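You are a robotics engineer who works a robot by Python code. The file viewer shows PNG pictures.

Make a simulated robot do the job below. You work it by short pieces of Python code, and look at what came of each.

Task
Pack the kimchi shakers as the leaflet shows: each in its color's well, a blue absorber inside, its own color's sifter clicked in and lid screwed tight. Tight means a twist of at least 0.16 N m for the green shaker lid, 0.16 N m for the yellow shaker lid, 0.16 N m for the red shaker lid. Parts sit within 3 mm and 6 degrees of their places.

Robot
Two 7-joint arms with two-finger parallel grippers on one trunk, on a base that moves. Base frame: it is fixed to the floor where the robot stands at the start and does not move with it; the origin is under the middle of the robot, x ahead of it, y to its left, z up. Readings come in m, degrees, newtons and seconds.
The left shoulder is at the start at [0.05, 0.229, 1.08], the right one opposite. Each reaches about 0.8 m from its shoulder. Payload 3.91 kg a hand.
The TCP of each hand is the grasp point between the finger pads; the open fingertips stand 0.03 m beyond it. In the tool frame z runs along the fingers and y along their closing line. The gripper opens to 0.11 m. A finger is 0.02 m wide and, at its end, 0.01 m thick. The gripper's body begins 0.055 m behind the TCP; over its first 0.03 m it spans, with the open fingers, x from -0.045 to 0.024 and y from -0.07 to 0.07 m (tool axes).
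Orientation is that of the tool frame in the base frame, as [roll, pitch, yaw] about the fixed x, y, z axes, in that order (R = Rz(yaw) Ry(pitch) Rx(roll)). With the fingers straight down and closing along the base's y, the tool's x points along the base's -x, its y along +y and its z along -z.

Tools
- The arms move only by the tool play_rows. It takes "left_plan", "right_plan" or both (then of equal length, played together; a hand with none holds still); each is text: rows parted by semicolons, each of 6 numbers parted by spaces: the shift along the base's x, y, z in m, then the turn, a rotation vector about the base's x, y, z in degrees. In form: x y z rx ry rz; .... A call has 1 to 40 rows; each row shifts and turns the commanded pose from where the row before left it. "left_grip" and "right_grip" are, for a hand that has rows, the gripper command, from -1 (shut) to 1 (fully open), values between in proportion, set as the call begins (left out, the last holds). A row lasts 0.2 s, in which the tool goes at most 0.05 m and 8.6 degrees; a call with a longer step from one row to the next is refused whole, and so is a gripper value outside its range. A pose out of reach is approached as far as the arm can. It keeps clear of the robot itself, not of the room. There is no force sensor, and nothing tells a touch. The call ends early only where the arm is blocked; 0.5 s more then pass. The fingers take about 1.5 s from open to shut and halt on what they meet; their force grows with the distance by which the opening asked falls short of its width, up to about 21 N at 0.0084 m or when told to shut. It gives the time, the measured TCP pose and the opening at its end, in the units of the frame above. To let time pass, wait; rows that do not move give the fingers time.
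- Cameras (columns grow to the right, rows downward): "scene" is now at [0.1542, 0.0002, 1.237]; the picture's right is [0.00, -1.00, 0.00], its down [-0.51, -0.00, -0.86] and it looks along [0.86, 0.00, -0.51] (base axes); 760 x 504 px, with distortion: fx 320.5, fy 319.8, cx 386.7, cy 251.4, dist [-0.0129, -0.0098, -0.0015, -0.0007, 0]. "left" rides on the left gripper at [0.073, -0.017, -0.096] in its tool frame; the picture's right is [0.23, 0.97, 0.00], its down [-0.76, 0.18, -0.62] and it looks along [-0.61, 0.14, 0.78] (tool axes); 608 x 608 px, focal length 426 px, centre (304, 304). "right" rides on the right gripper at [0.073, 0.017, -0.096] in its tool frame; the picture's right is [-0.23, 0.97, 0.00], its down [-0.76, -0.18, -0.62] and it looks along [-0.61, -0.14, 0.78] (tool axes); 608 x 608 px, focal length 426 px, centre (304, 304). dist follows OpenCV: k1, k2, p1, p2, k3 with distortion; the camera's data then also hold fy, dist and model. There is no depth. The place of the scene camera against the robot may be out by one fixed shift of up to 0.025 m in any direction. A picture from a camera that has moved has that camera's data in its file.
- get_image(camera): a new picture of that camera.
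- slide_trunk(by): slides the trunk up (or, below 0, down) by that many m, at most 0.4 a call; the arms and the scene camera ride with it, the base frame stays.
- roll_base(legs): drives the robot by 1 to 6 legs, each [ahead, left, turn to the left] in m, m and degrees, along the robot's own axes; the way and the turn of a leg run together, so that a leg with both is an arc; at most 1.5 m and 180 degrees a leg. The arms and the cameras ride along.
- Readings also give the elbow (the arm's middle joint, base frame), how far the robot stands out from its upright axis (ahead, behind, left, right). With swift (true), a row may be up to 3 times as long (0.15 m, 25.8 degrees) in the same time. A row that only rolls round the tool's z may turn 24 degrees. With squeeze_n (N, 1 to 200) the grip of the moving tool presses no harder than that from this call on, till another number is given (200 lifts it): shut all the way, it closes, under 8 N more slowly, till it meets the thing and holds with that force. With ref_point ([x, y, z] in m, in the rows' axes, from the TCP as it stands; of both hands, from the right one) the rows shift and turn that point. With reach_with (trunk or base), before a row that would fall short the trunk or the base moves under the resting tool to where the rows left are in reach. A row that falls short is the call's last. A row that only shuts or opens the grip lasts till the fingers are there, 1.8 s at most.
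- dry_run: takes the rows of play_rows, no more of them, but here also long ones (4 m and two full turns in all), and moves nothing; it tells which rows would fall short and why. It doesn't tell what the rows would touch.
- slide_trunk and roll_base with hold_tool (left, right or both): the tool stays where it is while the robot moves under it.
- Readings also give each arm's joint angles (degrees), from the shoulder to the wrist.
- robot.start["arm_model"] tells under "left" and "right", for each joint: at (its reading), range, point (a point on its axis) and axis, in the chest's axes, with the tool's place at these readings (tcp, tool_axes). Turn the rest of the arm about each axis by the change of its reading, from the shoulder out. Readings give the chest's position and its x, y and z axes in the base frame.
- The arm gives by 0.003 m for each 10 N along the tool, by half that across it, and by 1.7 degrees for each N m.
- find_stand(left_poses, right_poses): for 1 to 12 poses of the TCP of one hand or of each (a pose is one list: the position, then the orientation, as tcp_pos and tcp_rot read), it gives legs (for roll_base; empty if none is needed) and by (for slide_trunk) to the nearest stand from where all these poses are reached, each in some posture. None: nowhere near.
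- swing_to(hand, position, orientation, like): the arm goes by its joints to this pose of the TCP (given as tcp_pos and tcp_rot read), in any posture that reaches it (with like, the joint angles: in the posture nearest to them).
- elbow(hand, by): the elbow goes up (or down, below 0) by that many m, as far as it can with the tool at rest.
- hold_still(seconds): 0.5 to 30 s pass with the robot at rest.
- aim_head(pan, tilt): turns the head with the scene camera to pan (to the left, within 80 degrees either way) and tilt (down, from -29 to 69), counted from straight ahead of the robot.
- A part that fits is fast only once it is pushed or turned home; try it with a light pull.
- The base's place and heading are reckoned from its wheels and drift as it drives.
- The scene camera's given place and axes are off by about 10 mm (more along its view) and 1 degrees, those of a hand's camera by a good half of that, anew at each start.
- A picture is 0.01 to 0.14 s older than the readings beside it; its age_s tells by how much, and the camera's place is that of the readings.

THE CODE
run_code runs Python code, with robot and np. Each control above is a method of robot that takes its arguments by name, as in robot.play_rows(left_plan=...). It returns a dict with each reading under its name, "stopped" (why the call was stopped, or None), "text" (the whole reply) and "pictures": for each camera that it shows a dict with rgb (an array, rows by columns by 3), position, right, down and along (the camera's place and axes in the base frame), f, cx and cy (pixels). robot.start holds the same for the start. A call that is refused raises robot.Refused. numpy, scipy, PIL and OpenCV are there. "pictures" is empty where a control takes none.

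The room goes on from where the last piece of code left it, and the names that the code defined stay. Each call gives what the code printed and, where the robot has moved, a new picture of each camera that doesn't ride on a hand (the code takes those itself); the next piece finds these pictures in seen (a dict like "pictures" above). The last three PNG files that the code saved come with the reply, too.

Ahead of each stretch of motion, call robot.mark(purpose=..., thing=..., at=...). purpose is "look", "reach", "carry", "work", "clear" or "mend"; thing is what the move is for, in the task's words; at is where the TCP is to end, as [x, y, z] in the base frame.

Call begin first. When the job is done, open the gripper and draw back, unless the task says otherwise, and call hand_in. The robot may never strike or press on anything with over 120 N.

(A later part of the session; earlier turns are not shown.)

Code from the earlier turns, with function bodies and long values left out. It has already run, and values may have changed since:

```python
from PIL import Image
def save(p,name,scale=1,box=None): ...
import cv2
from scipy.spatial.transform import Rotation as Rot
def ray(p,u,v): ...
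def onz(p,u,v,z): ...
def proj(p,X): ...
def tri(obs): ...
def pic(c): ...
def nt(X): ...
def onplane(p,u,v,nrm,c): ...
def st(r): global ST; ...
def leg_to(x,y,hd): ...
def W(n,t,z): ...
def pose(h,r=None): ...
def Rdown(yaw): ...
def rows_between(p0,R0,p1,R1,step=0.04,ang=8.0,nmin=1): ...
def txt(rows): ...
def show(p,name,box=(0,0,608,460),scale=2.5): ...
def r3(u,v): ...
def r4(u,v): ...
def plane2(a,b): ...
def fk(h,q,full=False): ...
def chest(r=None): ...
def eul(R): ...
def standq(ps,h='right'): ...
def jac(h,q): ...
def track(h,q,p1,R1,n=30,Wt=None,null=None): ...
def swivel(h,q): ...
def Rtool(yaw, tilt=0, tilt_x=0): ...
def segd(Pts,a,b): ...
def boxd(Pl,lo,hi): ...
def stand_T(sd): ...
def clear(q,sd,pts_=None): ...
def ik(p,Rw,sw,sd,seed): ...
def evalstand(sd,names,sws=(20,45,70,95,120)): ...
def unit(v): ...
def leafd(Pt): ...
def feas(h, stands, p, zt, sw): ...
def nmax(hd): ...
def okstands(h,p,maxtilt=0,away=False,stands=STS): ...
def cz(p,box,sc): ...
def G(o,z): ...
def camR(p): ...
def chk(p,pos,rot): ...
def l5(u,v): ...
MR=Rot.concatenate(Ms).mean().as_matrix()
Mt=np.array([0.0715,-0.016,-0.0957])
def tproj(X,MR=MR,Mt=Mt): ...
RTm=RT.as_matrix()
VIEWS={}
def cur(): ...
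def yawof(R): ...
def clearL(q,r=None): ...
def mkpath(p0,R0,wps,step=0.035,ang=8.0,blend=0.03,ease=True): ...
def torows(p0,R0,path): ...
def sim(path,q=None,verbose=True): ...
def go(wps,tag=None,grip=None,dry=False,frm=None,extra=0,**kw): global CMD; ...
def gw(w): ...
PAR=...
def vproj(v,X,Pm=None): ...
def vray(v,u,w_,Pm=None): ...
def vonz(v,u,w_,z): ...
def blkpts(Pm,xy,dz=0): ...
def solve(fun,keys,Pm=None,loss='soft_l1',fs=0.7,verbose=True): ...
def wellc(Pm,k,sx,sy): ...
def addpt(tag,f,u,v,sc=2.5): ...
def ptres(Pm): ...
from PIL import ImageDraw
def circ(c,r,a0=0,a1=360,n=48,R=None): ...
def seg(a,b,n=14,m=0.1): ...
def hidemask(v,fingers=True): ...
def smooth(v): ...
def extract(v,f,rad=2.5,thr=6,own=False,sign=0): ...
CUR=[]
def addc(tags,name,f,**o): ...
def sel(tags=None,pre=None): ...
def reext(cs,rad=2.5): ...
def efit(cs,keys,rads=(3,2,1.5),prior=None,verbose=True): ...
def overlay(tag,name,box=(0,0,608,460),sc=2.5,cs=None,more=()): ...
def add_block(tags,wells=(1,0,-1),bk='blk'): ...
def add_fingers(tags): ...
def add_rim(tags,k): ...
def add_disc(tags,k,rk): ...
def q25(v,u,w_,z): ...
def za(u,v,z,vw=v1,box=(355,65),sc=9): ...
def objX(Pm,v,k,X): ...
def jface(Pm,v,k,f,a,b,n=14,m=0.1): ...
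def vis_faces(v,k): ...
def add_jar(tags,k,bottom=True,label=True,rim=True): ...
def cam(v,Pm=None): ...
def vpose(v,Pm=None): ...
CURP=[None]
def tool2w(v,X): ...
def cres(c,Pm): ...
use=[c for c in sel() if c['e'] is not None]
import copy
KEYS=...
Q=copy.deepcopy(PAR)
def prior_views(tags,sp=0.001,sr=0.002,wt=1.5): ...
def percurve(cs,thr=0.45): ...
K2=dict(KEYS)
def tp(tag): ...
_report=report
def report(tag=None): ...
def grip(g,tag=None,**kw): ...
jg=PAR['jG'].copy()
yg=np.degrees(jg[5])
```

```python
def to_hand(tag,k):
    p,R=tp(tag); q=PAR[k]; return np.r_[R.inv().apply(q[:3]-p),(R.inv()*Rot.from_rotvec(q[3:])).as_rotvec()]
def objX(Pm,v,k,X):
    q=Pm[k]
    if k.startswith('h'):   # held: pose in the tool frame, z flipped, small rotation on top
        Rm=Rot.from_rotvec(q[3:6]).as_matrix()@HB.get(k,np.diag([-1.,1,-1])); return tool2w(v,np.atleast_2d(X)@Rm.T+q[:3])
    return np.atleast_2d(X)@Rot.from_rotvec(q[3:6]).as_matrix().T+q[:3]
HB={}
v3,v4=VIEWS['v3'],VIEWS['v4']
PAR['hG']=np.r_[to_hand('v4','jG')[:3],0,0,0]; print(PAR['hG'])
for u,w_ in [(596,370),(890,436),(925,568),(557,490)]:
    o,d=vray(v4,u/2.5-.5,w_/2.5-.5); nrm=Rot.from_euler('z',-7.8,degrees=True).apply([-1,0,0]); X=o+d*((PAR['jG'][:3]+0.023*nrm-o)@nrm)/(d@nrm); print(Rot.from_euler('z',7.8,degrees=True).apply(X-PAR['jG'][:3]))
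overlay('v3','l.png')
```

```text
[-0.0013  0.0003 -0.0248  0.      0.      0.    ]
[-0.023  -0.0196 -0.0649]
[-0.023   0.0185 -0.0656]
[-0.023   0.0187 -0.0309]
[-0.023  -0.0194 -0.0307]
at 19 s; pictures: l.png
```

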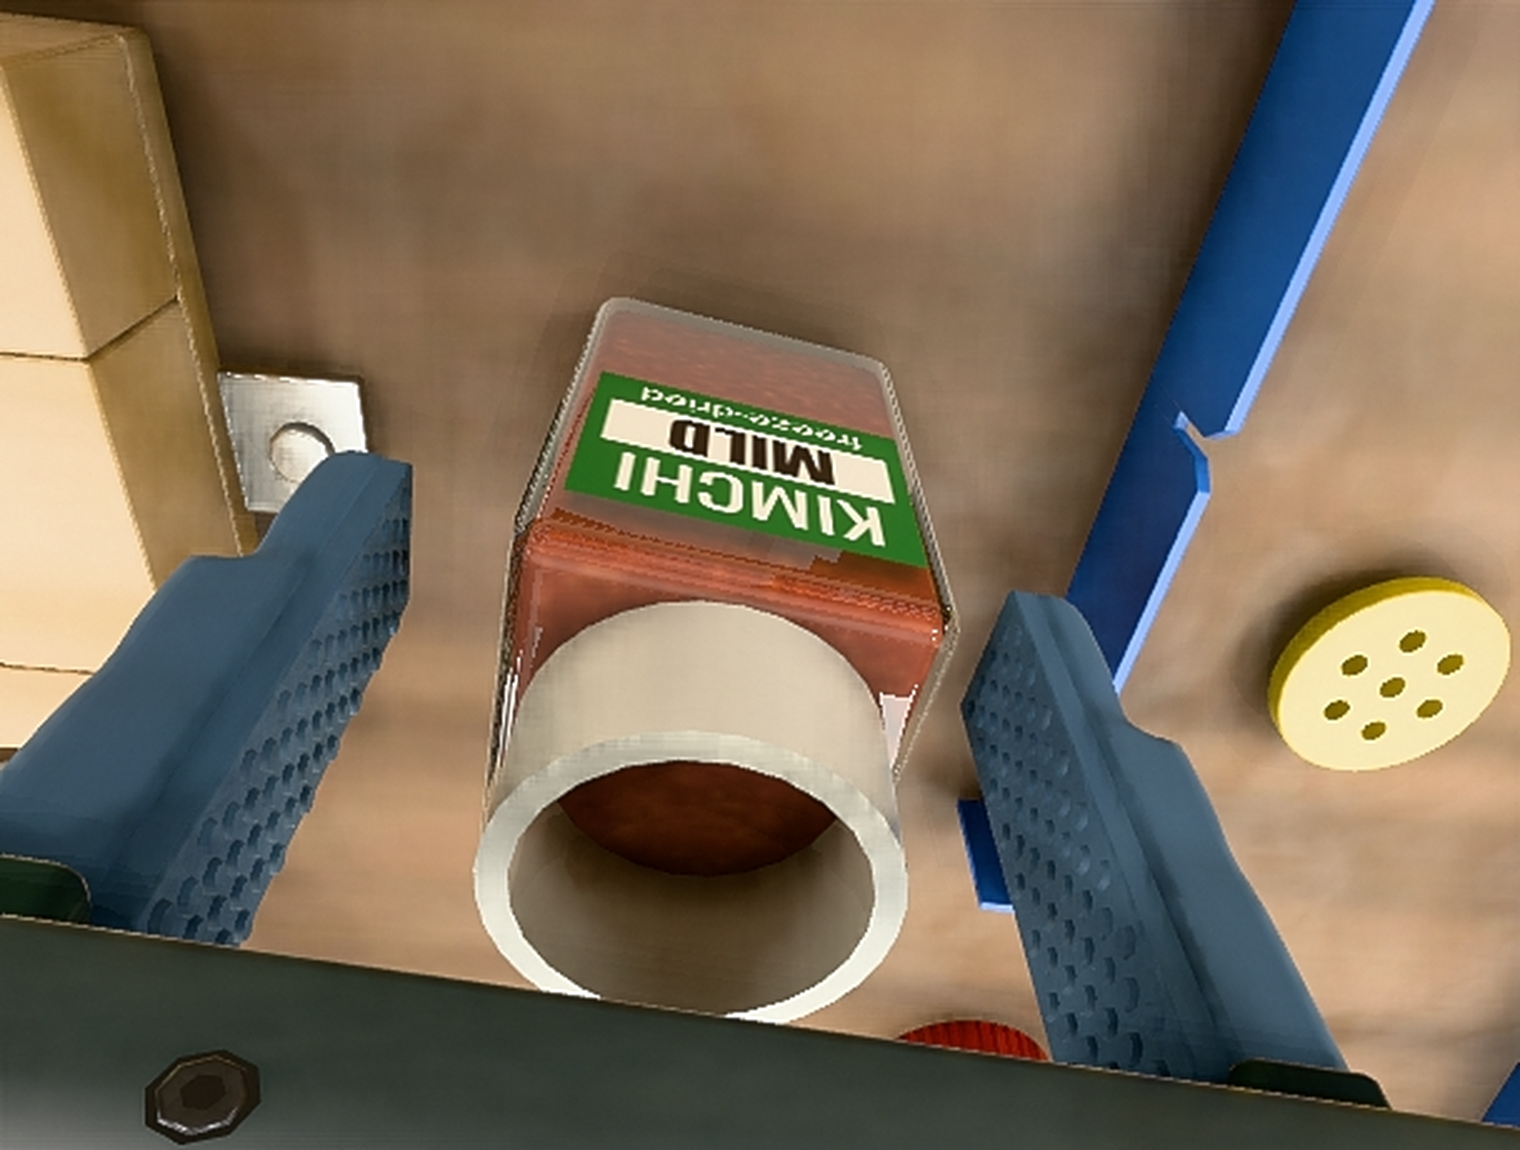

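```python
PAR['jb']=np.array([0.023,0.0978,0.022,0.0308,0.065,0.019])
add_jar(['v2','v3'],'jG'); add_fingers('v3'); add_block('v3',wells=()); add_disc('v3','sY','rS')
CUR[:]=[c for c in CUR if not(c['tag']=='v3' and c['name'] in('blk_f','blk_e-1'))]
s=efit(sel(['v3'],pre=['jG','blk','sY']),{'d_v3':None},rads=(4,2.5),prior=prior_views(['v3']),verbose=False)
K2['d_v3']=None; K2['jb']=[1,3,4,5]
s=efit(sel(),K2,rads=(2,1.5,),prior=prior_views(['v0','v1','v2','v3'])); percurve(sel())
PAR['hG']=np.r_[to_hand('v3','jG')[:3],0,0,0]; add_jar('v4','hG')
for c in sel(['v4']): c['o']['own']=True
s=efit(sel(['v4']),{'hG':None},rads=(4,2.5,1.5)); percurve(sel(['v4']))
print('bottom centre in tool',Rot.from_rotvec(PAR['hG'][3:]).apply([0,0,PAR['jb'][1]])+PAR['hG'][:3],np.degrees(PAR['hG'][3:]))
overlay('v4','l.png',(160,100,410,430),4)
```

```text
rms 0.234 n 2270
   cr [-0.0028  0.0056  0.003 ] +- [0.0006 0.0005 0.0003]
   ct [-0.0016  0.0055  0.0029] +- [0.0001 0.0001 0.0001]
   blk [ 0.9037 -0.5368  0.8957  0.0015] +- [0.0003 0.0003 0.0003 0.0008]
   bd [0.0476 0.095  0.145  0.055  0.04  ] +- [0.]
   jY [ 0.9967 -0.4398  0.96    0.      0.      0.2326] +- [0.0003 0.0003 0.0003 0.0041]
   jG [ 0.9003 -0.3133  0.96    0.      0.     -0.1386] +- [0.0003 0.0003 0.0003 0.0013]
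   lY [ 1.0887 -0.3689  0.8815] +- [0.0003 0.0003 0.0003]
   lG [ 1.0859 -0.5757  0.8816] +- [0.0004 0.0003 0.0004]
   lR [ 1.0677 -0.2371  0.8804] +- [0.0004 0.0003 0.0005]
   sY [ 0.9265 -0.1895  0.8709] +- [0.0003 0.0004 0.0005]
   A2 [ 1.0005 -0.3169  0.8695] +- [0.0003 0.0003 0.0004]
   fin [0.0098 0.03   0.001 ] +- [0. 0.]
   rim [0.02   0.0167] +- [0. 0.]
   rA [0.0132] +- [0.]
   rL [0.0245] +- [0.]
   rS [0.0196] +- [0.]
   jb [0.023  0.0969 0.022  0.0308 0.0652 0.0191] +- [0.0002 0.0001 0.0001 0.    ]
   jR [ 0.7625 -0.7108  0.9606  0.      0.      0.1571] +- [0.0004 0.0003]
   A1 [ 0.8062 -0.5785  0.8687] +- [0.0003 0.0003]
   A3 [ 1.0814 -0.4442  0.8687] +- [0.0004 0.0003]
   d_v0 [ 0.0012 -0.0004  0.0005  0.0005  0.0003  0.0003] +- [0.0004 0.0003 0.0003 0.0006 0.0006 0.0006]
   d_v1 [-0.0001 -0.0002 -0.0004 -0.0008 -0.0006 -0.0008] +- [0.0003 0.0003 0.0003 0.0004 0.0006 0.0006]
   d_v2 [-0.0003  0.0011  0.0001 -0.0002  0.0011 -0.0013] +- [0.0003 0.0003 0.0003 0.0004 0.0007 0.0006]
   d_v3 [ 0.      0.0001  0.0006 -0.0003  0.0034  0.0004] +- [0.0003 0.0003 0.0003 0.0005 0.0008 0.0007]
    v0 fin_s1-1 19 mean 0.62 rms 0.64
    v0 jR_b1 11 mean 0.17 rms 0.58
    v2 jG_lb2 13 mean -0.02 rms 0.69
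    v3 jG_i 37 mean 0.52 rms 0.59
    v3 fin_s11 19 mean -0.53 rms 0.57
rms 0.377 n 124
   hG [-0.0013 -0.0001 -0.0243 -0.0053  0.0035  0.002 ] +- [0.0001 0.     0.0001 0.0013 0.0006 0.0023]
    v4 hG_o 30 mean -0.32 rms 0.45
    v4 hG_i 37 mean 0.47 rms 0.53
bottom centre in tool [-0.0009  0.0004  0.0726] [-0.3052  0.1979  0.113 ]
at 19 s; pictures: l.png
```

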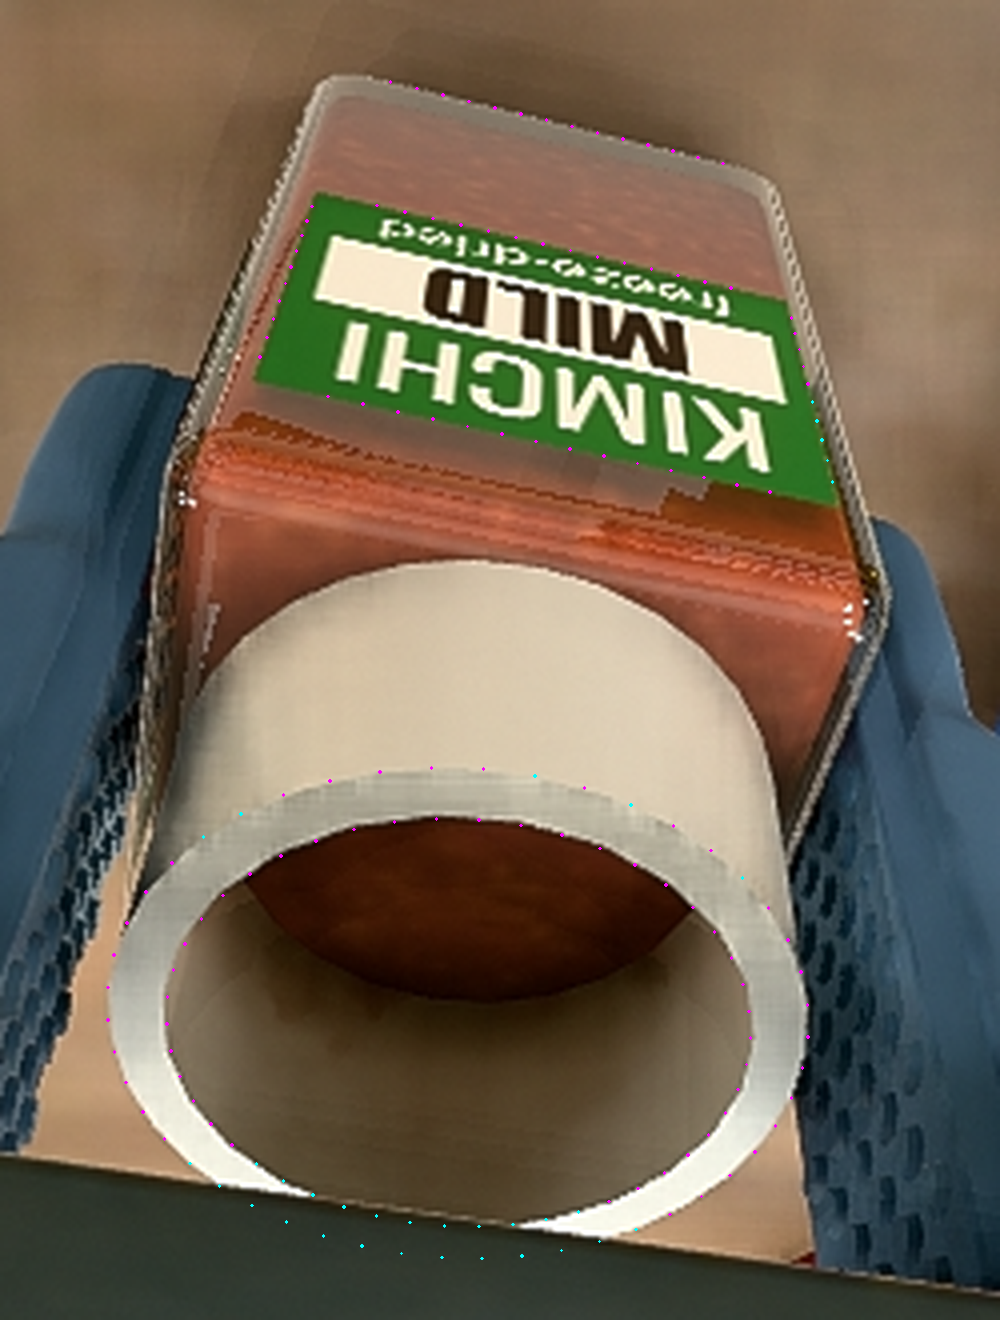

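```python
def held_T(k):
    q=PAR[k]; return q[:3].copy(),Rot.from_matrix(Rot.from_rotvec(q[3:]).as_matrix()@HB.get(k,np.diag([-1.,1,-1])))
def tool_for(k,pos,Robj):
    t,Rh=held_T(k); Rt=Robj*Rh.inv(); return np.array(pos,float)-Rt.apply(t),Rt
def held_w(k,tag):
    p,R=tp(tag); t,Rh=held_T(k); return p+R.apply(t),R*Rh
def wellpos(k,z): X=blkpts(PAR,[0,k*0.095])[0]; X[2]=z; return X
def Rz(a): return Rot.from_euler('z',a,degrees=True)
JH=0.099
PAR['d_v4']=PAR['d_v3'].copy()
p0,R0_=tp('v4')
tgt=tool_for('hG',wellpos(1,PAR['blk'][2]+0.006+JH),Rz(np.degrees(PAR['blk'][3])))
wp=[(p0+[0,0,0.06],R0_),(tgt[0]+[0,0,0.016],tgt[1]),tgt]
robot.mark(purpose="carry",thing="green shaker",at=list(W(*tgt[0]-[0,0,0.036])))
path=go(wp,dry=True,frm=(p0,R0_),blend=0.015,step=0.03); print(np.array([p for p,_ in path]))
```

```text
sim: rows 8 worst (np.float64(0.049), 'cam', 1) q [  89.   61. -108.   92.  -91.   71. -114.] swivel 77
every row is in reach
[[ 0.899  -0.3135  0.9535]
 [ 0.899  -0.3137  0.9825]
 [ 0.8994 -0.3294  0.9955]
 [ 0.9002 -0.3586  0.9947]
 [ 0.9009 -0.3877  0.9939]
 [ 0.9017 -0.4169  0.993 ]
 [ 0.9023 -0.4403  0.9866]
 [ 0.9023 -0.4418  0.9763]]
at 19 s; pictures: scene
```

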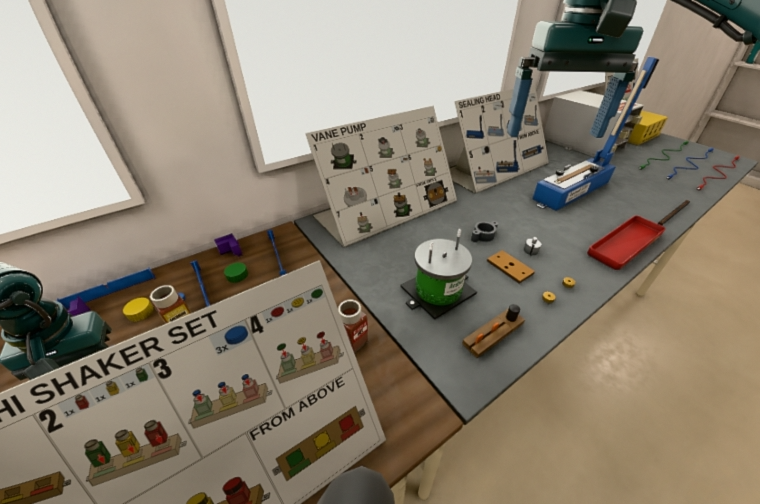

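```python
pc=go(wp,'v5',frm=(p0,R0_),blend=0.015,step=0.03)
def held_mask(tag,pts):
    v=VIEWS[tag]; im=Image.new('L',(608,608),0); d=ImageDraw.Draw(im)
    for X in pts:
        h=cv2.convexHull(vproj(v,X).astype(np.float32))[:,0]; d.polygon([tuple(p) for p in h],fill=1)
    return np.array(im)>0
def jar_hull(v,k,m=0.001):
    return [objX(PAR,v,k,[[sx*(.023+m),sy*(.023+m),z] for sx in(-1,1) for sy in(-1,1) for z in(-.02,-.099)]),objX(PAR,v,k,np.r_[circ([0,0,0],.02+m),circ([0,0,-.022],.02+m)])]
def extract_masked(tag,hulls):
    VIEWS[tag]['occ']=held_mask(tag,hulls)
_hm=hidemask
def hidemask(v,fingers=True):
    key='hm%d'%fingers
    if key not in v: v[key]=_hm(v,fingers)
    return v[key]|v['occ'] if (fingers and 'occ' in v) else v[key]
def localize(tag,pre=('blk',),rads=(5,3,2,1.5),verbose=True):
    s=efit(sel([tag],pre=pre),{'d_'+tag:None},rads=rads,prior=prior_views([tag],sp=0.0015),verbose=verbose); percurve(sel([tag],pre=pre),0.6); return s
def fit_held_jar(tag,k):
    add_jar(tag,k)
    for c in sel([tag],pre=[k]): c['o']['own']=True
    efit(sel([tag],pre=[k]),{k:None},rads=(4,2.5,1.5)); extract_masked(tag,jar_hull(VIEWS[tag],k))
def jar_vs_well(tag,k,wk):
    p,R=held_w(k,tag); b=p+R.apply([0,0,-JH]); e=R.as_euler('xyz',degrees=True); e[2]=(e[2]-np.degrees(PAR['blk'][3])+45)%90-45
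    print('bottom-well',b-wellpos(wk,PAR['blk'][2]),'angles',e,'rim z %.4f'%p[2])
fit_held_jar('v5','hG'); add_block('v5'); localize('v5'); jar_vs_well('v5','hG',1); overlay('v5','l.png')
```

```text
t 21.0 pos [ 0.9009 -0.4431  0.9758] yaw 0.14 zt [ 0.0046 -0.0058 -1.    ] w 0.0458 stopped None
  q [89.0, 61.1, -108.2, 92.6, -91.6, 70.7, -113.0] swivel 77 clear {'up': np.float64(0.082), 'fore': np.float64(0.08), 'wrist': np.float64(0.114), 'hand': np.float64(0.141), 'cam': np.float64(0.057)} chest z 1.2735
  err [-0.0014 -0.0013 -0.0005] [-0.0265 -0.0644 -0.0584]
rms 0.354 n 132
   hG [-0.0013 -0.0001 -0.0242 -0.0044  0.0043  0.0016] +- [0.     0.     0.0001 0.0012 0.0006 0.0021]
rms 0.311 n 74
   d_v5 [0.0006 0.0007 0.001  0.0043 0.0005 0.0035] +- [0.0001 0.0003 0.0001 0.0029 0.0012 0.0009]
    v5 blk_w1_0 2 mean -0.67 rms 0.67
bottom-well [-0.0008 -0.0003  0.0065] angles [0.169  0.0128 0.1656] rim z 1.0011
at 21 s; pictures: scene, l.png
```

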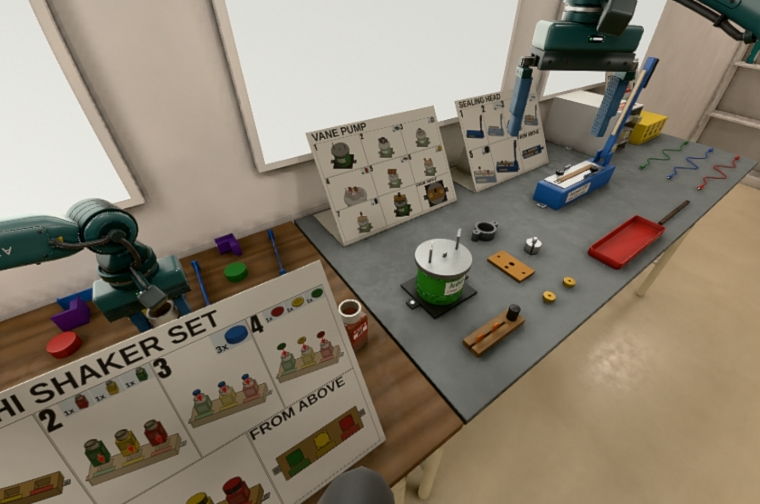

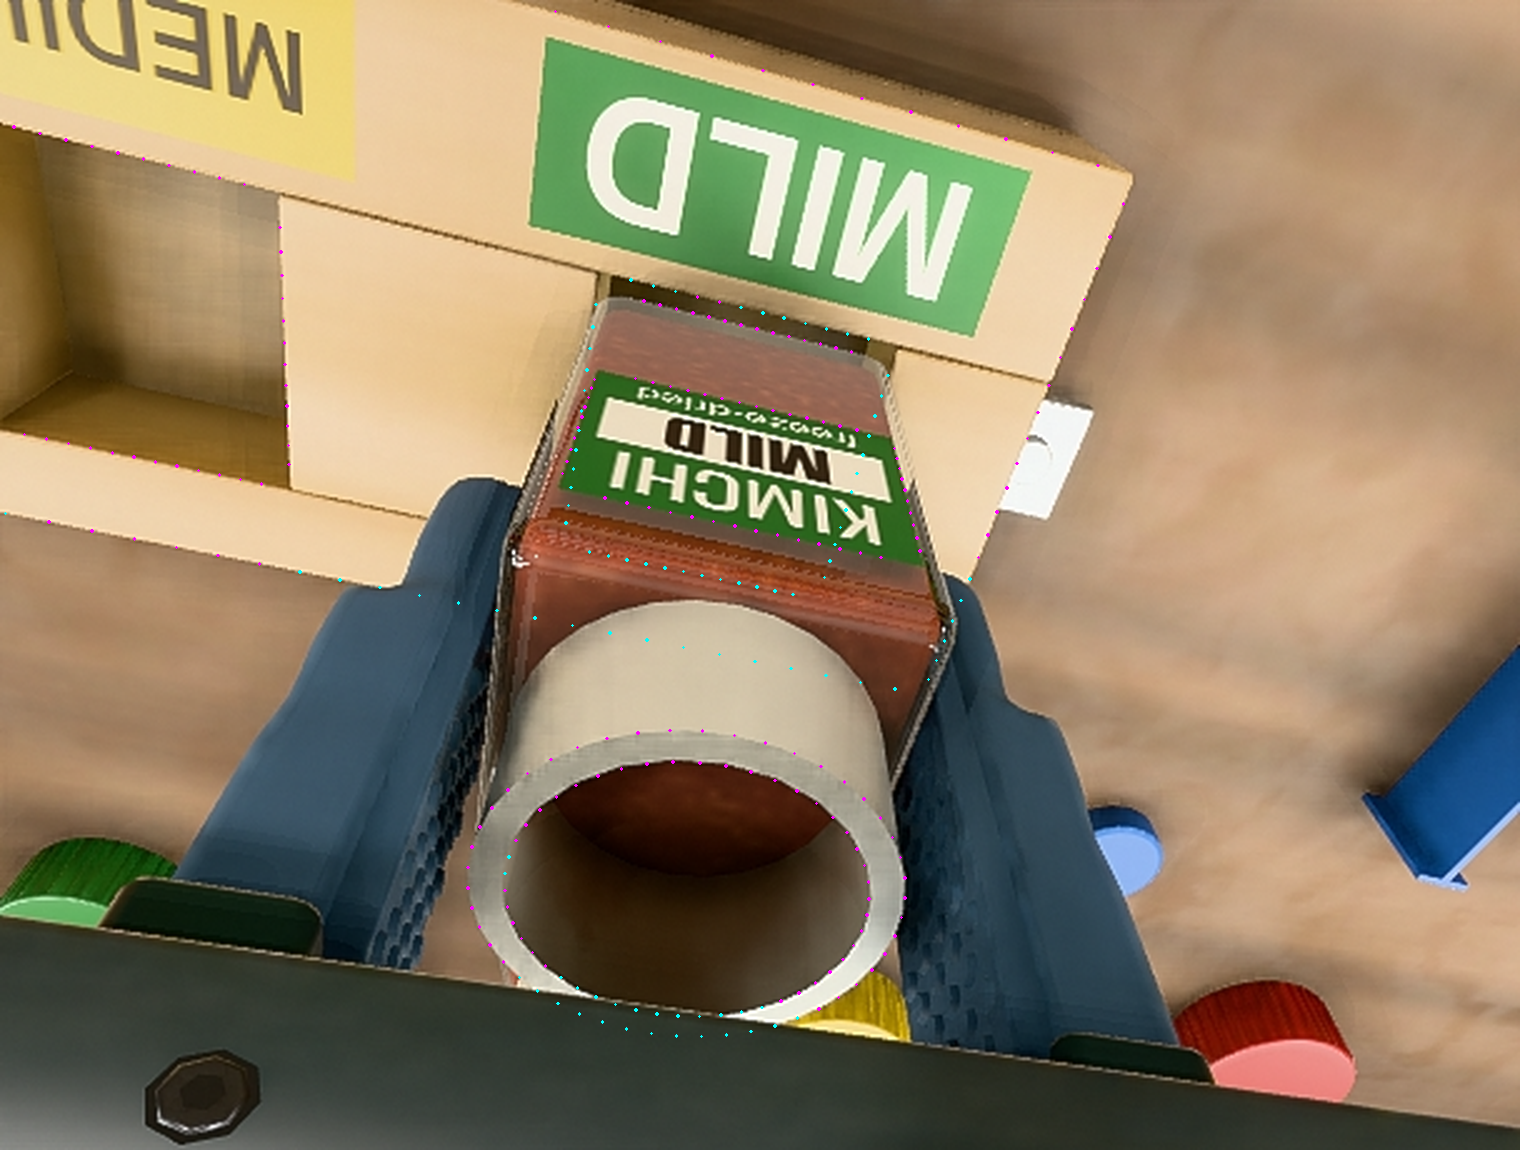

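```python
v5=VIEWS['v5']; o,d=vray(v5,73/2.5-.5,371/2.5-.5); c0=wellc(PAR,0,1,-1); s_=((c0-o)[:2]@d[:2])/(d[:2]@d[:2]); print('well floor',o+s_*d,c0)
Rb=Rz(np.degrees(PAR['blk'][3])); zb=PAR['blk'][2]
wp=[tool_for('hG',wellpos(1,zb+0.004+JH),Rb),tool_for('hG',wellpos(1,zb-0.009+JH),Rb)]
p0,R0_=tp('v5')
rows=torows(p0,R0_,[wp[0],wp[0],((wp[0][0]+wp[1][0])/2,wp[0][1]),wp[1]])
def play(rows,tag,**kw):
    st(robot.play_rows(left_plan=txt(rows),**kw)); return report(tag)
pc=play([rows[0]]+rows[2:],'v6')
def add_block2(tag):
    add_block(tag)
    for k,key in ((1,'labG'),(-1,'labR'),(0,'labY')):
        for j,(a,b) in enumerate([((0,-1),(0,1)),((0,1),(1,1)),((1,1),(1,-1)),((1,-1),(0,-1))]):
            addc(tag,'blk_l%d_%d'%(k,j),lambda Pm,v,k=k,a=a,b=b:blkpts(Pm,seg([Pm['lab'][a[0]],k*.095+a[1]*Pm['lab'][2]],[Pm['lab'][b[0]],k*.095+b[1]*Pm['lab'][2]],14),Pm['lab'][3]),thr=10)
print([ (vonz(v5,u/2.5-.5,w_/2.5-.5,zb+.0003)-wellpos(1,zb)).round(4) for u,w_ in [(546,37),(1032,172),(975,337),(529,225)]])
fit_held_jar('v6','hG'); add_block('v6'); localize('v6'); jar_vs_well('v6','hG',1); overlay('v6','l.png')
```

```text
well floor [ 0.9273 -0.5608  0.8686] [ 0.9275 -0.5606  0.8957]
t 21.9 pos [ 0.9019 -0.443   0.9611] yaw 0.07 zt [ 0.0048 -0.0081 -1.    ] w 0.0458 stopped None
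  q [87.2, 60.4, -108.5, 91.4, -92.1, 68.8, -113.3] swivel 76 clear {'up': np.float64(0.077), 'fore': np.float64(0.074), 'wrist': np.float64(0.115), 'hand': np.float64(0.146), 'cam': np.float64(0.062)} chest z 1.2735
[array([-0.0519, -0.0353,  0.0003]), array([-0.0521,  0.035 ,  0.0003]), array([-0.0282,  0.0353,  0.0003]), array([-0.028 , -0.0351,  0.0003])]
rms 0.440 n 119
   hG [-0.0012 -0.0001 -0.0243 -0.0057 -0.0021  0.0005] +- [0.0001 0.     0.0001 0.0019 0.0009 0.004 ]
rms 0.288 n 65
   d_v6 [0.0003 0.0016 0.0004 0.0009 0.001  0.001 ] +- [0.0001 0.0001 0.0001 0.0016 0.0017 0.0007]
    v6 blk_w0_0 7 mean -0.62 rms 0.63
bottom-well [ 0.0004  0.0003 -0.0088] angles [-0.0817 -0.3379  0.0152] rim z 0.9859
at 22 s; pictures: scene, l.png
```

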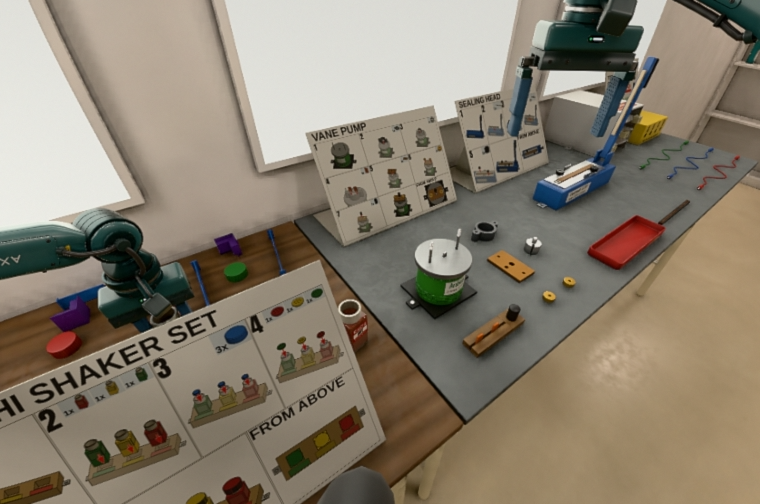

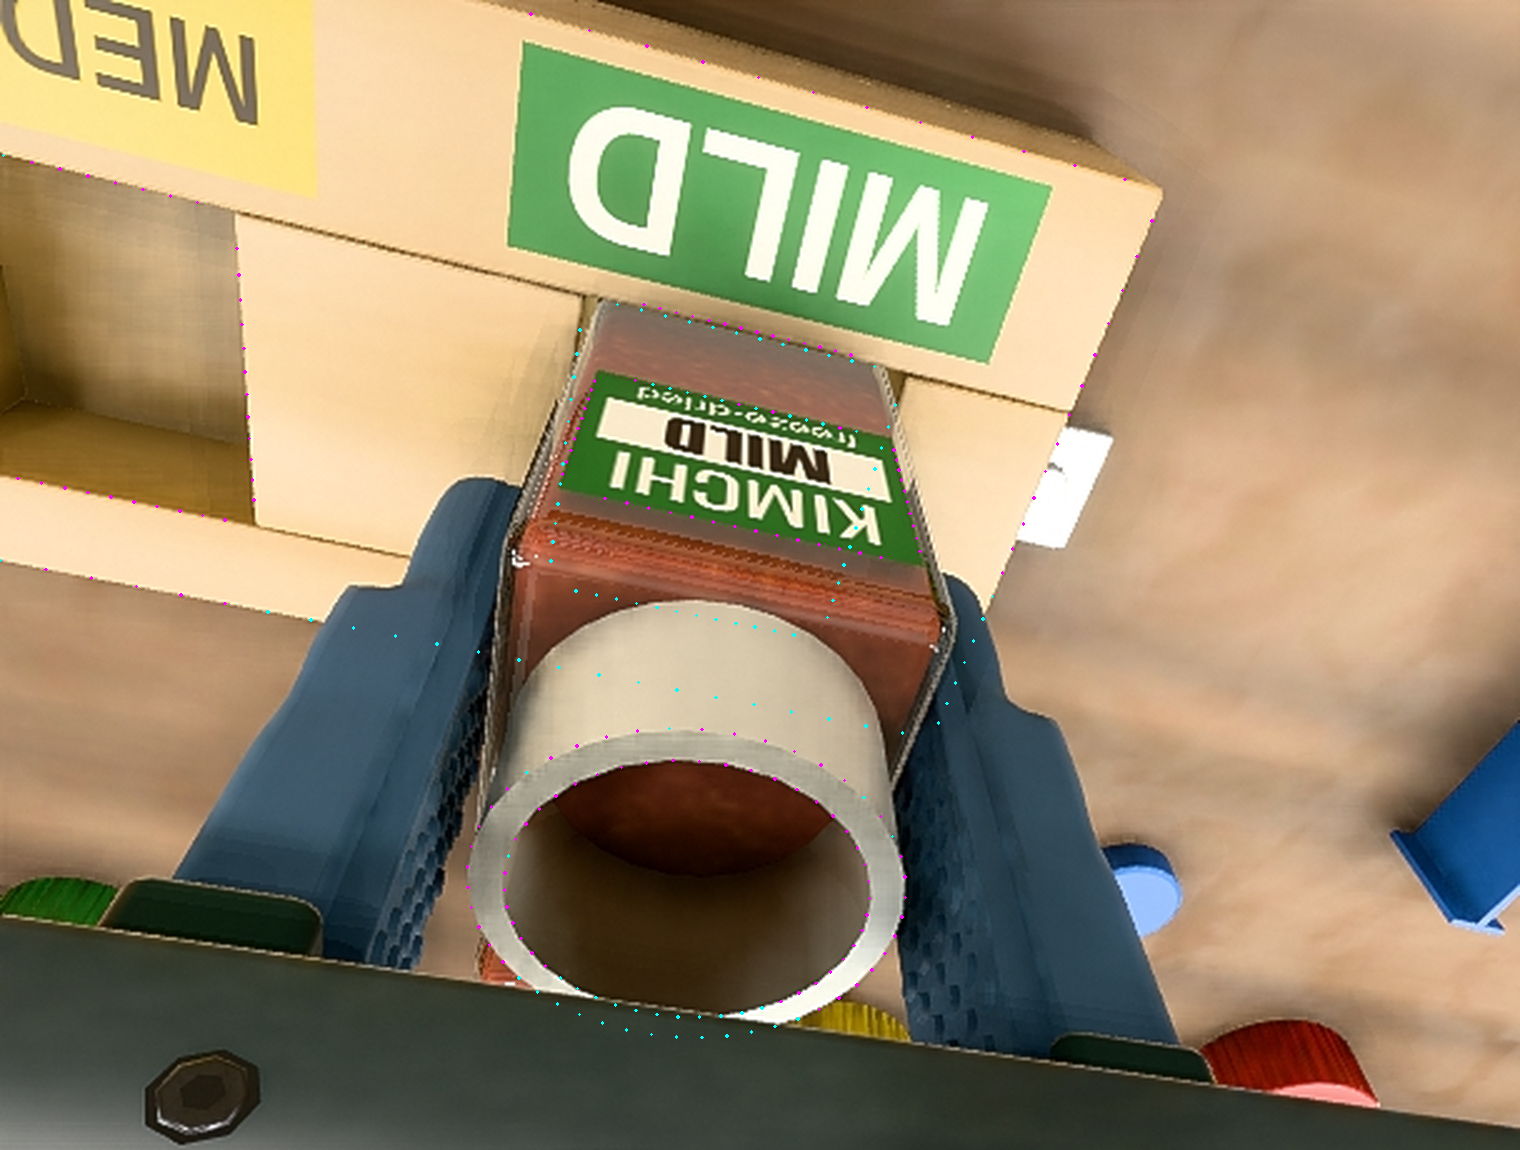

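```python
PAR['lab']=np.array([-0.052,-0.028,0.0352,0.0003])
def rel(d,rv=(0,0,0)): return np.r_[RTm@np.array(d,float),RTm@np.array(rv,float)]
pc=play([rel([0,0,-0.011]),rel([0,0,-0.007]),rel([0,0,-0.003])],'v7')
add_jar('v7','hG',bottom=False)
for c in sel(['v7']): c['o']['own']=True
efit(sel(['v7']),{'hG':None},rads=(4,2.5,1.5)); extract_masked('v7',jar_hull(VIEWS['v7'],'hG'))
add_block2('v7'); localize('v7'); jar_vs_well('v7','hG',1)
```

```text
t 22.8 pos [ 0.9017 -0.4418  0.9438] yaw 0.16 zt [ 0.007  -0.0061 -1.    ] w 0.0458 stopped None
  q [85.0, 59.2, -108.8, 89.6, -92.8, 66.6, -113.6] swivel 75 clear {'up': np.float64(0.07), 'fore': np.float64(0.066), 'wrist': np.float64(0.114), 'hand': np.float64(0.153), 'cam': np.float64(0.072)} chest z 1.2732
rms 0.385 n 115
   hG [-0.0013 -0.0001 -0.0243 -0.004   0.0039  0.0018] +- [0.0001 0.     0.0001 0.0014 0.0009 0.0026]
rms 0.340 n 110
   d_v7 [ 0.0011 -0.0002  0.0003  0.0066  0.0005  0.0011] +- [0.0001 0.0001 0.0001 0.0014 0.0013 0.0005]
    v7 blk_w0_0 5 mean -0.69 rms 0.70
    v7 blk_l0_1 2 mean 1.18 rms 1.18
bottom-well [ 0.0006  0.0002 -0.0262] angles [ 0.2635 -0.1521  0.0364] rim z 0.9684
at 23 s; pictures: scene
```

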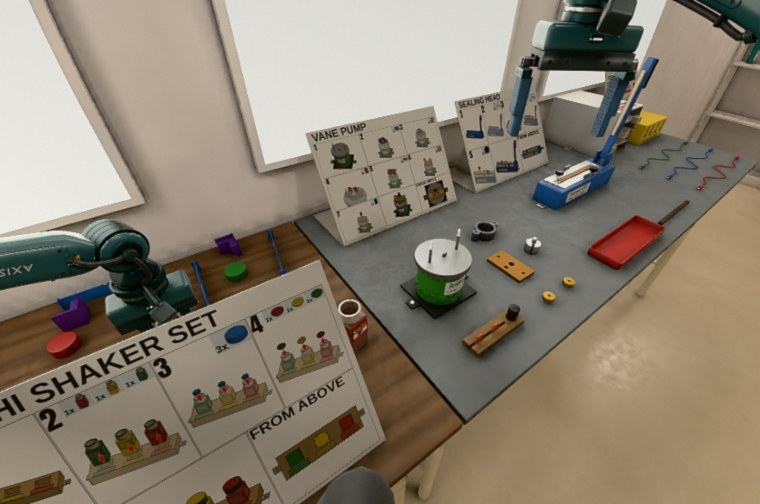

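```python
robot.mark(purpose="clear",thing="green shaker",at=list(W(0.903,-0.442,0.99)))
p0,R0_=tp('v7'); p0c=p0-[0,0,0.0035]
st(robot.play_rows(left_plan=txt([rel([0,0,0.002]),rel([0,0,0.0015]),rel([0,0,0])]),left_grip=gw(0.075)))
jy=PAR['jY'].copy(); yy=np.degrees(jy[5])
robot.mark(purpose="reach",thing="yellow shaker",at=list(W(jy[0],jy[1],0.937)))
wp=[(p0+[0,0,0.062],R0_),([jy[0],jy[1],1.005],Rtool(yy))]
path=mkpath(p0,R0_,wp,blend=0.02); sim(path)
pc=go(wp,'v8',frm=(p0,R0_),blend=0.02)
PAR['wG']=np.r_[wellpos(1,0.968),0,0,0]
add_jar('v8','jY',label=False); add_disc('v8','lY','rL'); add_disc('v8','A3','rA'); add_disc('v8','A2','rA'); add_disc('v8','lG','rL')
localize('v8',pre=['jY','lY','A2','lG']); overlay('v8','l.png',more=[circ(PAR['wG'][:3],.02)])
```

```text
sim: rows 6 worst (np.float64(0.058), 'cam', 1) q [  89.   52. -105.   65.  -84.   76. -119.] swivel 77
t 25.3 pos [ 0.9961 -0.4405  1.0047] yaw 13.16 zt [ 0.0024 -0.0098 -0.9999] w 0.0747 stopped None
  q [89.3, 52.1, -104.8, 65.9, -83.7, 75.4, -119.0] swivel 77 clear {'up': np.float64(0.081), 'fore': np.float64(0.098), 'wrist': np.float64(0.207), 'hand': np.float64(0.214), 'cam': np.float64(0.15)} chest z 1.2747
  err [-0.0006 -0.0007 -0.0003] [-0.5621 -0.1366 -0.1717]
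rms 0.225 n 228
   d_v8 [-0.0004  0.0007  0.0009  0.0021  0.0028 -0.0007] +- [0.     0.     0.     0.0002 0.0002 0.0002]
at 25 s; pictures: scene, l.png
```

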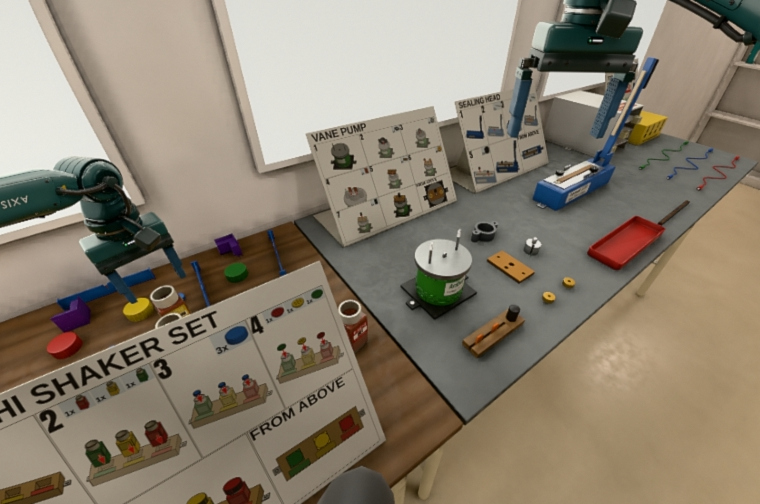

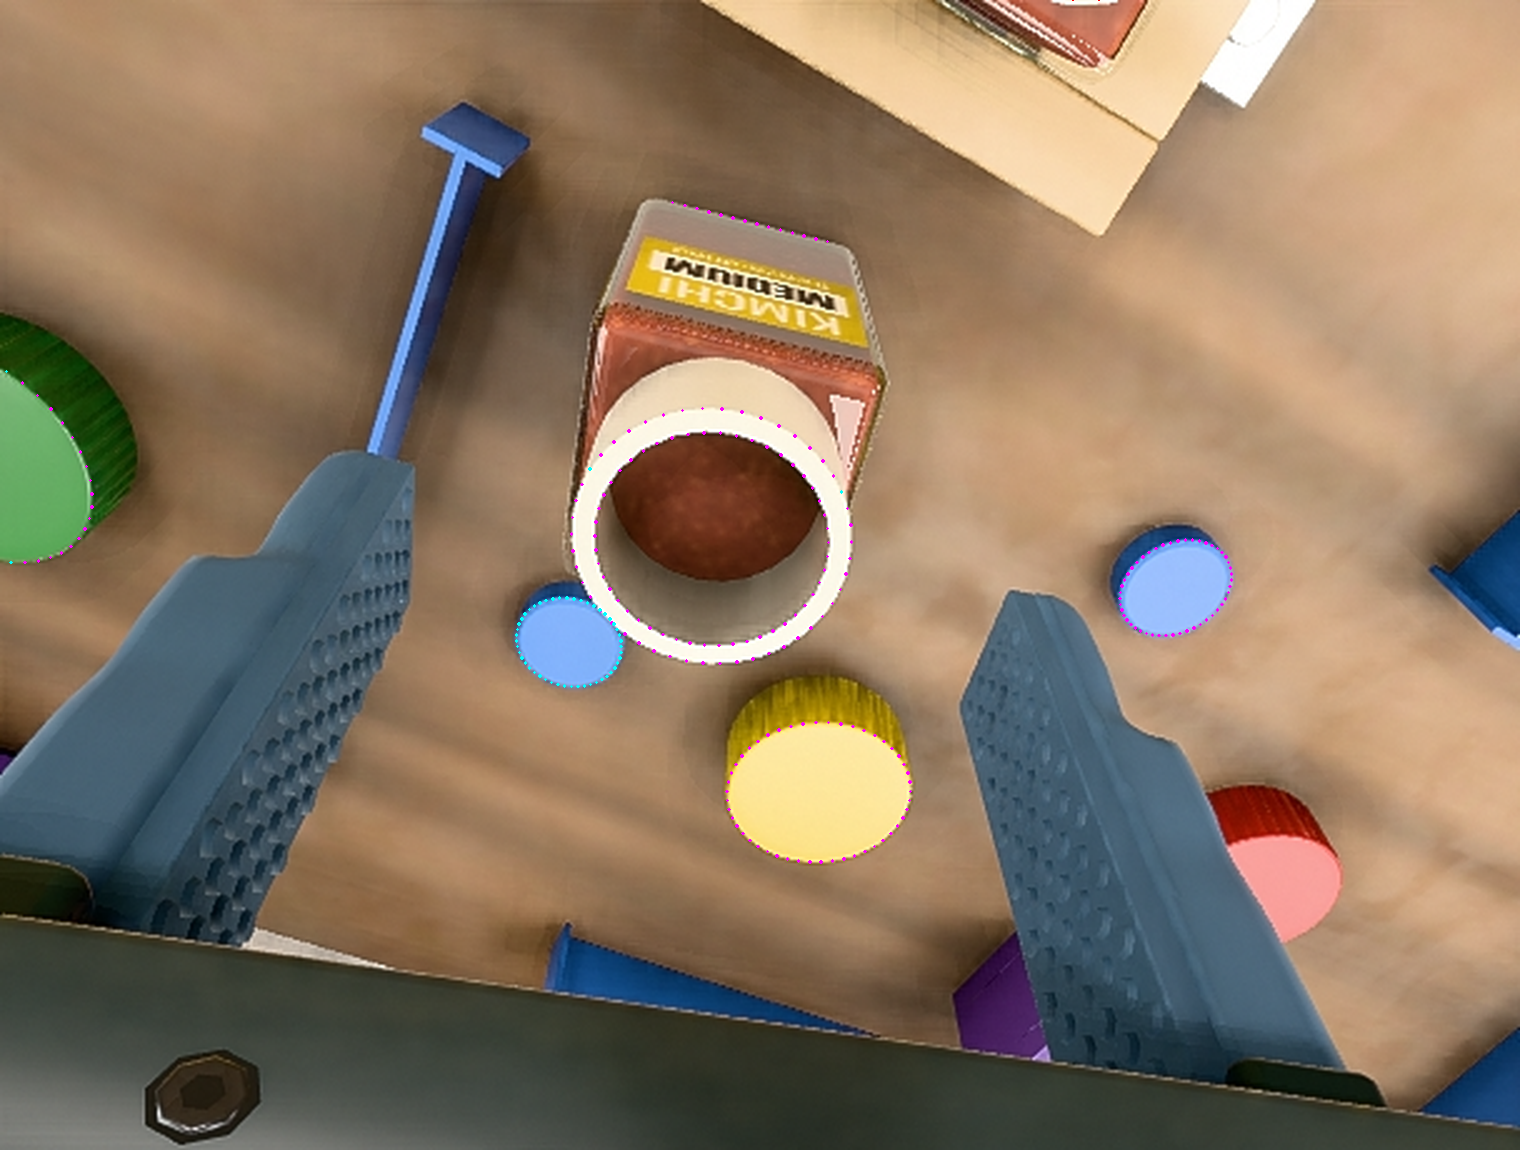

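```python
s=efit(sel(['v8'],pre=['jY','A3']),dict(jY=[0,1,5],A3=[0,1]),rads=(2,1.5),verbose=True)
jy=PAR['jY'].copy(); yy=np.degrees(jy[5]); print(yy)
pc=go([([jy[0],jy[1],0.975],Rtool(yy)),([jy[0],jy[1],0.937],Rtool(yy))],'v9',frm=tp('v8'),step=0.025,blend=0.01)
pc=grip(-1,'v10')
PAR['hY']=np.r_[to_hand('v10','jY')[:3],0,0,0]; fit_held_jar('v10','hY')
overlay('v10','l.png')
```

```text
rms 0.226 n 155
   jY [ 0.9967 -0.4398  0.96    0.      0.      0.2303] +- [0.     0.     0.0028]
   A3 [ 1.0812 -0.444   0.8687] +- [0. 0.]
13.192610011831702
t 26.4 pos [ 0.9987 -0.4402  0.9367] yaw 13.12 zt [-0.0033 -0.0039 -1.    ] w 0.0747 stopped None
  q [80.9, 48.0, -104.7, 58.5, -83.4, 68.5, -122.0] swivel 74 clear {'up': np.float64(0.053), 'fore': np.float64(0.069), 'wrist': np.float64(0.211), 'hand': np.float64(0.23), 'cam': np.float64(0.161)} chest z 1.2747
  err [ 0.002  -0.0004 -0.0003] [-0.2211  0.1872 -0.0734]
t 27.7 pos [ 0.9983 -0.4406  0.9377] yaw 13.16 zt [-0.0038 -0.0051 -1.    ] w 0.0455 stopped None
  q [81.0, 48.1, -104.7, 58.6, -83.5, 68.6, -121.9] swivel 74 clear {'up': np.float64(0.054), 'fore': np.float64(0.069), 'wrist': np.float64(0.211), 'hand': np.float64(0.23), 'cam': np.float64(0.161)} chest z 1.2747
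rms 0.397 n 146
   hY [ 0.0018 -0.0002 -0.0225 -0.0053 -0.0066 -0.0033] +- [0.0001 0.     0.0001 0.0013 0.0006 0.0026]
at 28 s; pictures: scene, l.png
```

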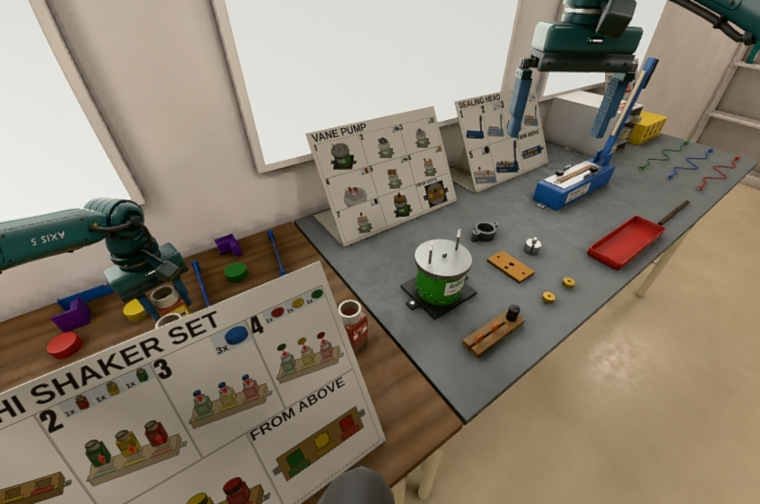

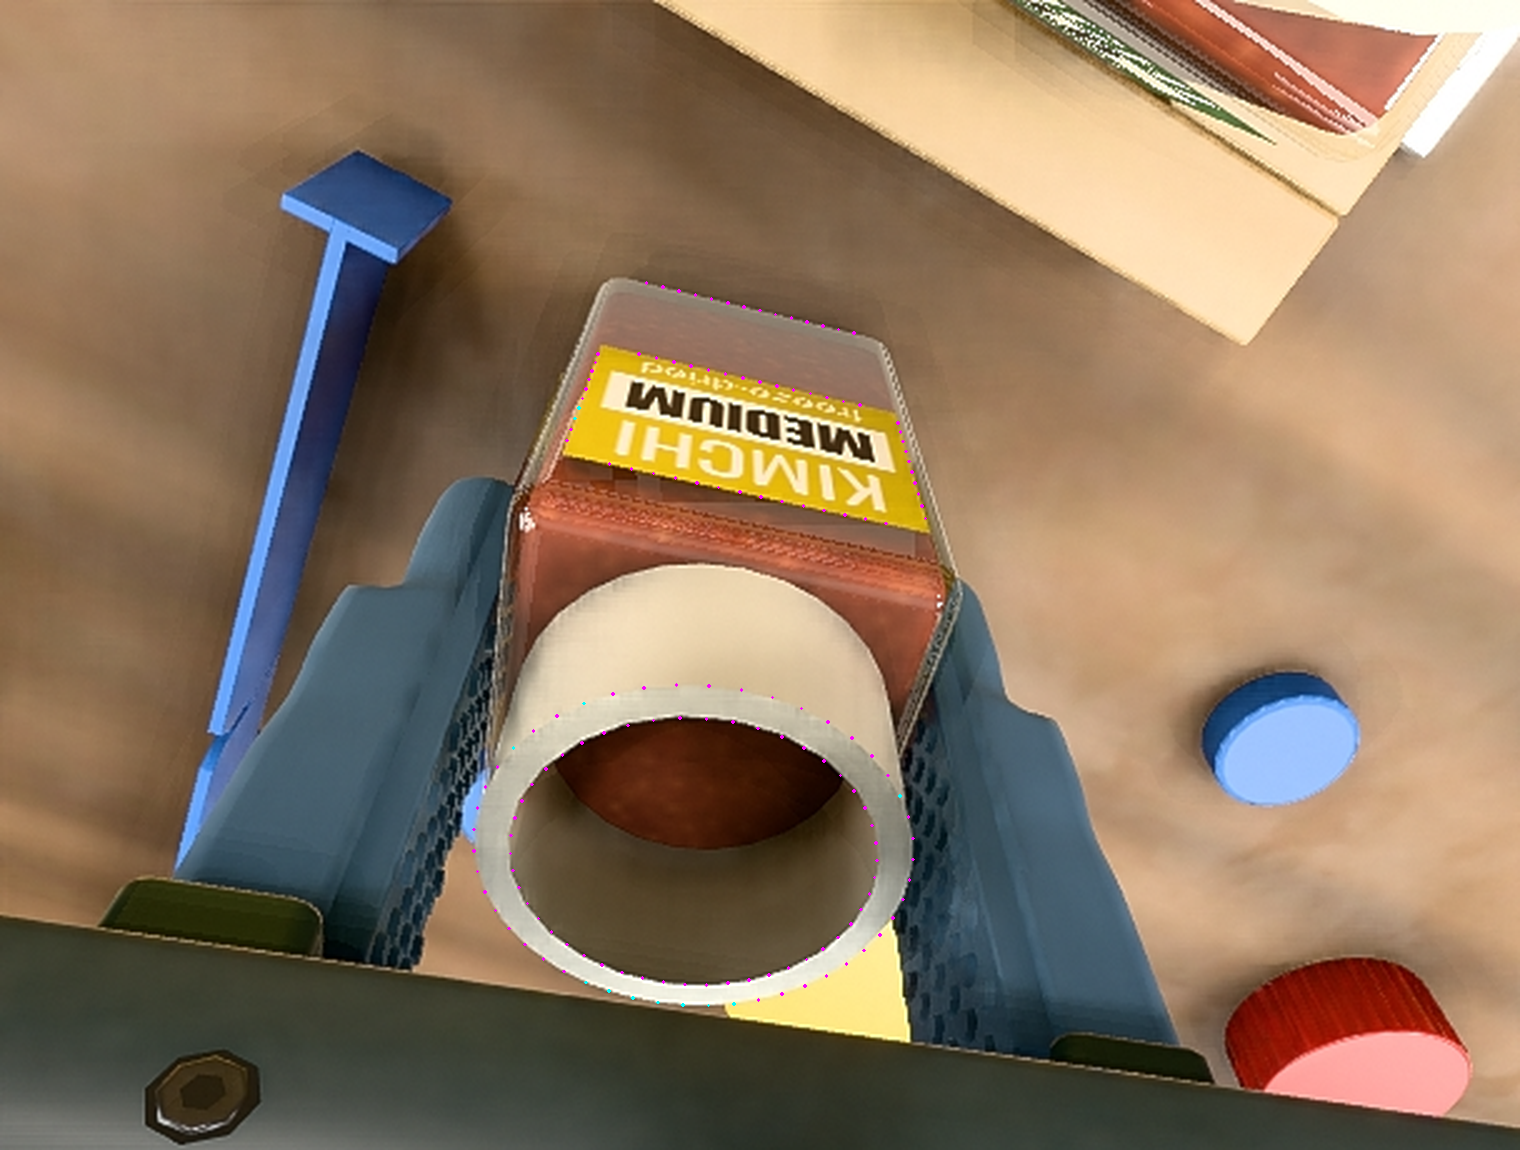

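```python
p0,R0_=tp('v10')
tgt=tool_for('hY',wellpos(0,zb+0.006+JH),Rb)
wp=[(p0+[0,0,0.058],R0_),([0.975,-0.535,0.995],Rtool(3)),(tgt[0]+[0,0,0.016],tgt[1]),tgt]
robot.mark(purpose="carry",thing="yellow shaker",at=list(W(*tgt[0]-[0,0,0.033])))
sim(mkpath(p0,R0_,wp,blend=0.02,step=0.03))
pc=go(wp,'v11',frm=(p0,R0_),blend=0.02,step=0.03)
fit_held_jar('v11','hY'); 
VIEWS['v11']['occ']|=held_mask('v11',jar_hull(VIEWS['v11'],'wG',0.002))
add_block2('v11'); localize('v11'); jar_vs_well('v11','hY',0); overlay('v11','l.png')
```

```text
sim: rows 10 worst (np.float64(0.06), 'up', 0) q [  87.   45. -106.   80.  -88.   72. -110.] swivel 77
t 30.1 pos [ 0.9035 -0.5357  0.9779] yaw -0.10 zt [ 0.0014 -0.0055 -1.    ] w 0.0455 stopped None
  q [86.9, 45.3, -105.5, 81.1, -89.4, 71.9, -109.2] swivel 78 clear {'up': np.float64(0.075), 'fore': np.float64(0.087), 'wrist': np.float64(0.117), 'hand': np.float64(0.143), 'cam': np.float64(0.06)} chest z 1.2768
  err [-0.0018  0.001  -0.0002] [-0.0165 -0.4585  0.0105]
rms 0.367 n 148
   hY [ 0.0018 -0.0001 -0.0225 -0.0042 -0.0064 -0.003 ] +- [0.     0.     0.0001 0.0012 0.0006 0.0023]
rms 0.362 n 161
   d_v11 [ 0.0006  0.0002 -0.0008 -0.0007 -0.0006  0.0002] +- [0.0001 0.0001 0.0001 0.0013 0.0014 0.0003]
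    v11 blk_l1_1 1 mean 0.99 rms 0.99
    v11 blk_l-1_1 3 mean 1.17 rms 1.17
    v11 blk_l0_1 14 mean 0.77 rms 0.77
bottom-well [-0.0005  0.0011  0.0049] angles [-0.1184 -0.4841  0.0068] rim z 0.9996
at 30 s; pictures: scene, l.png
```

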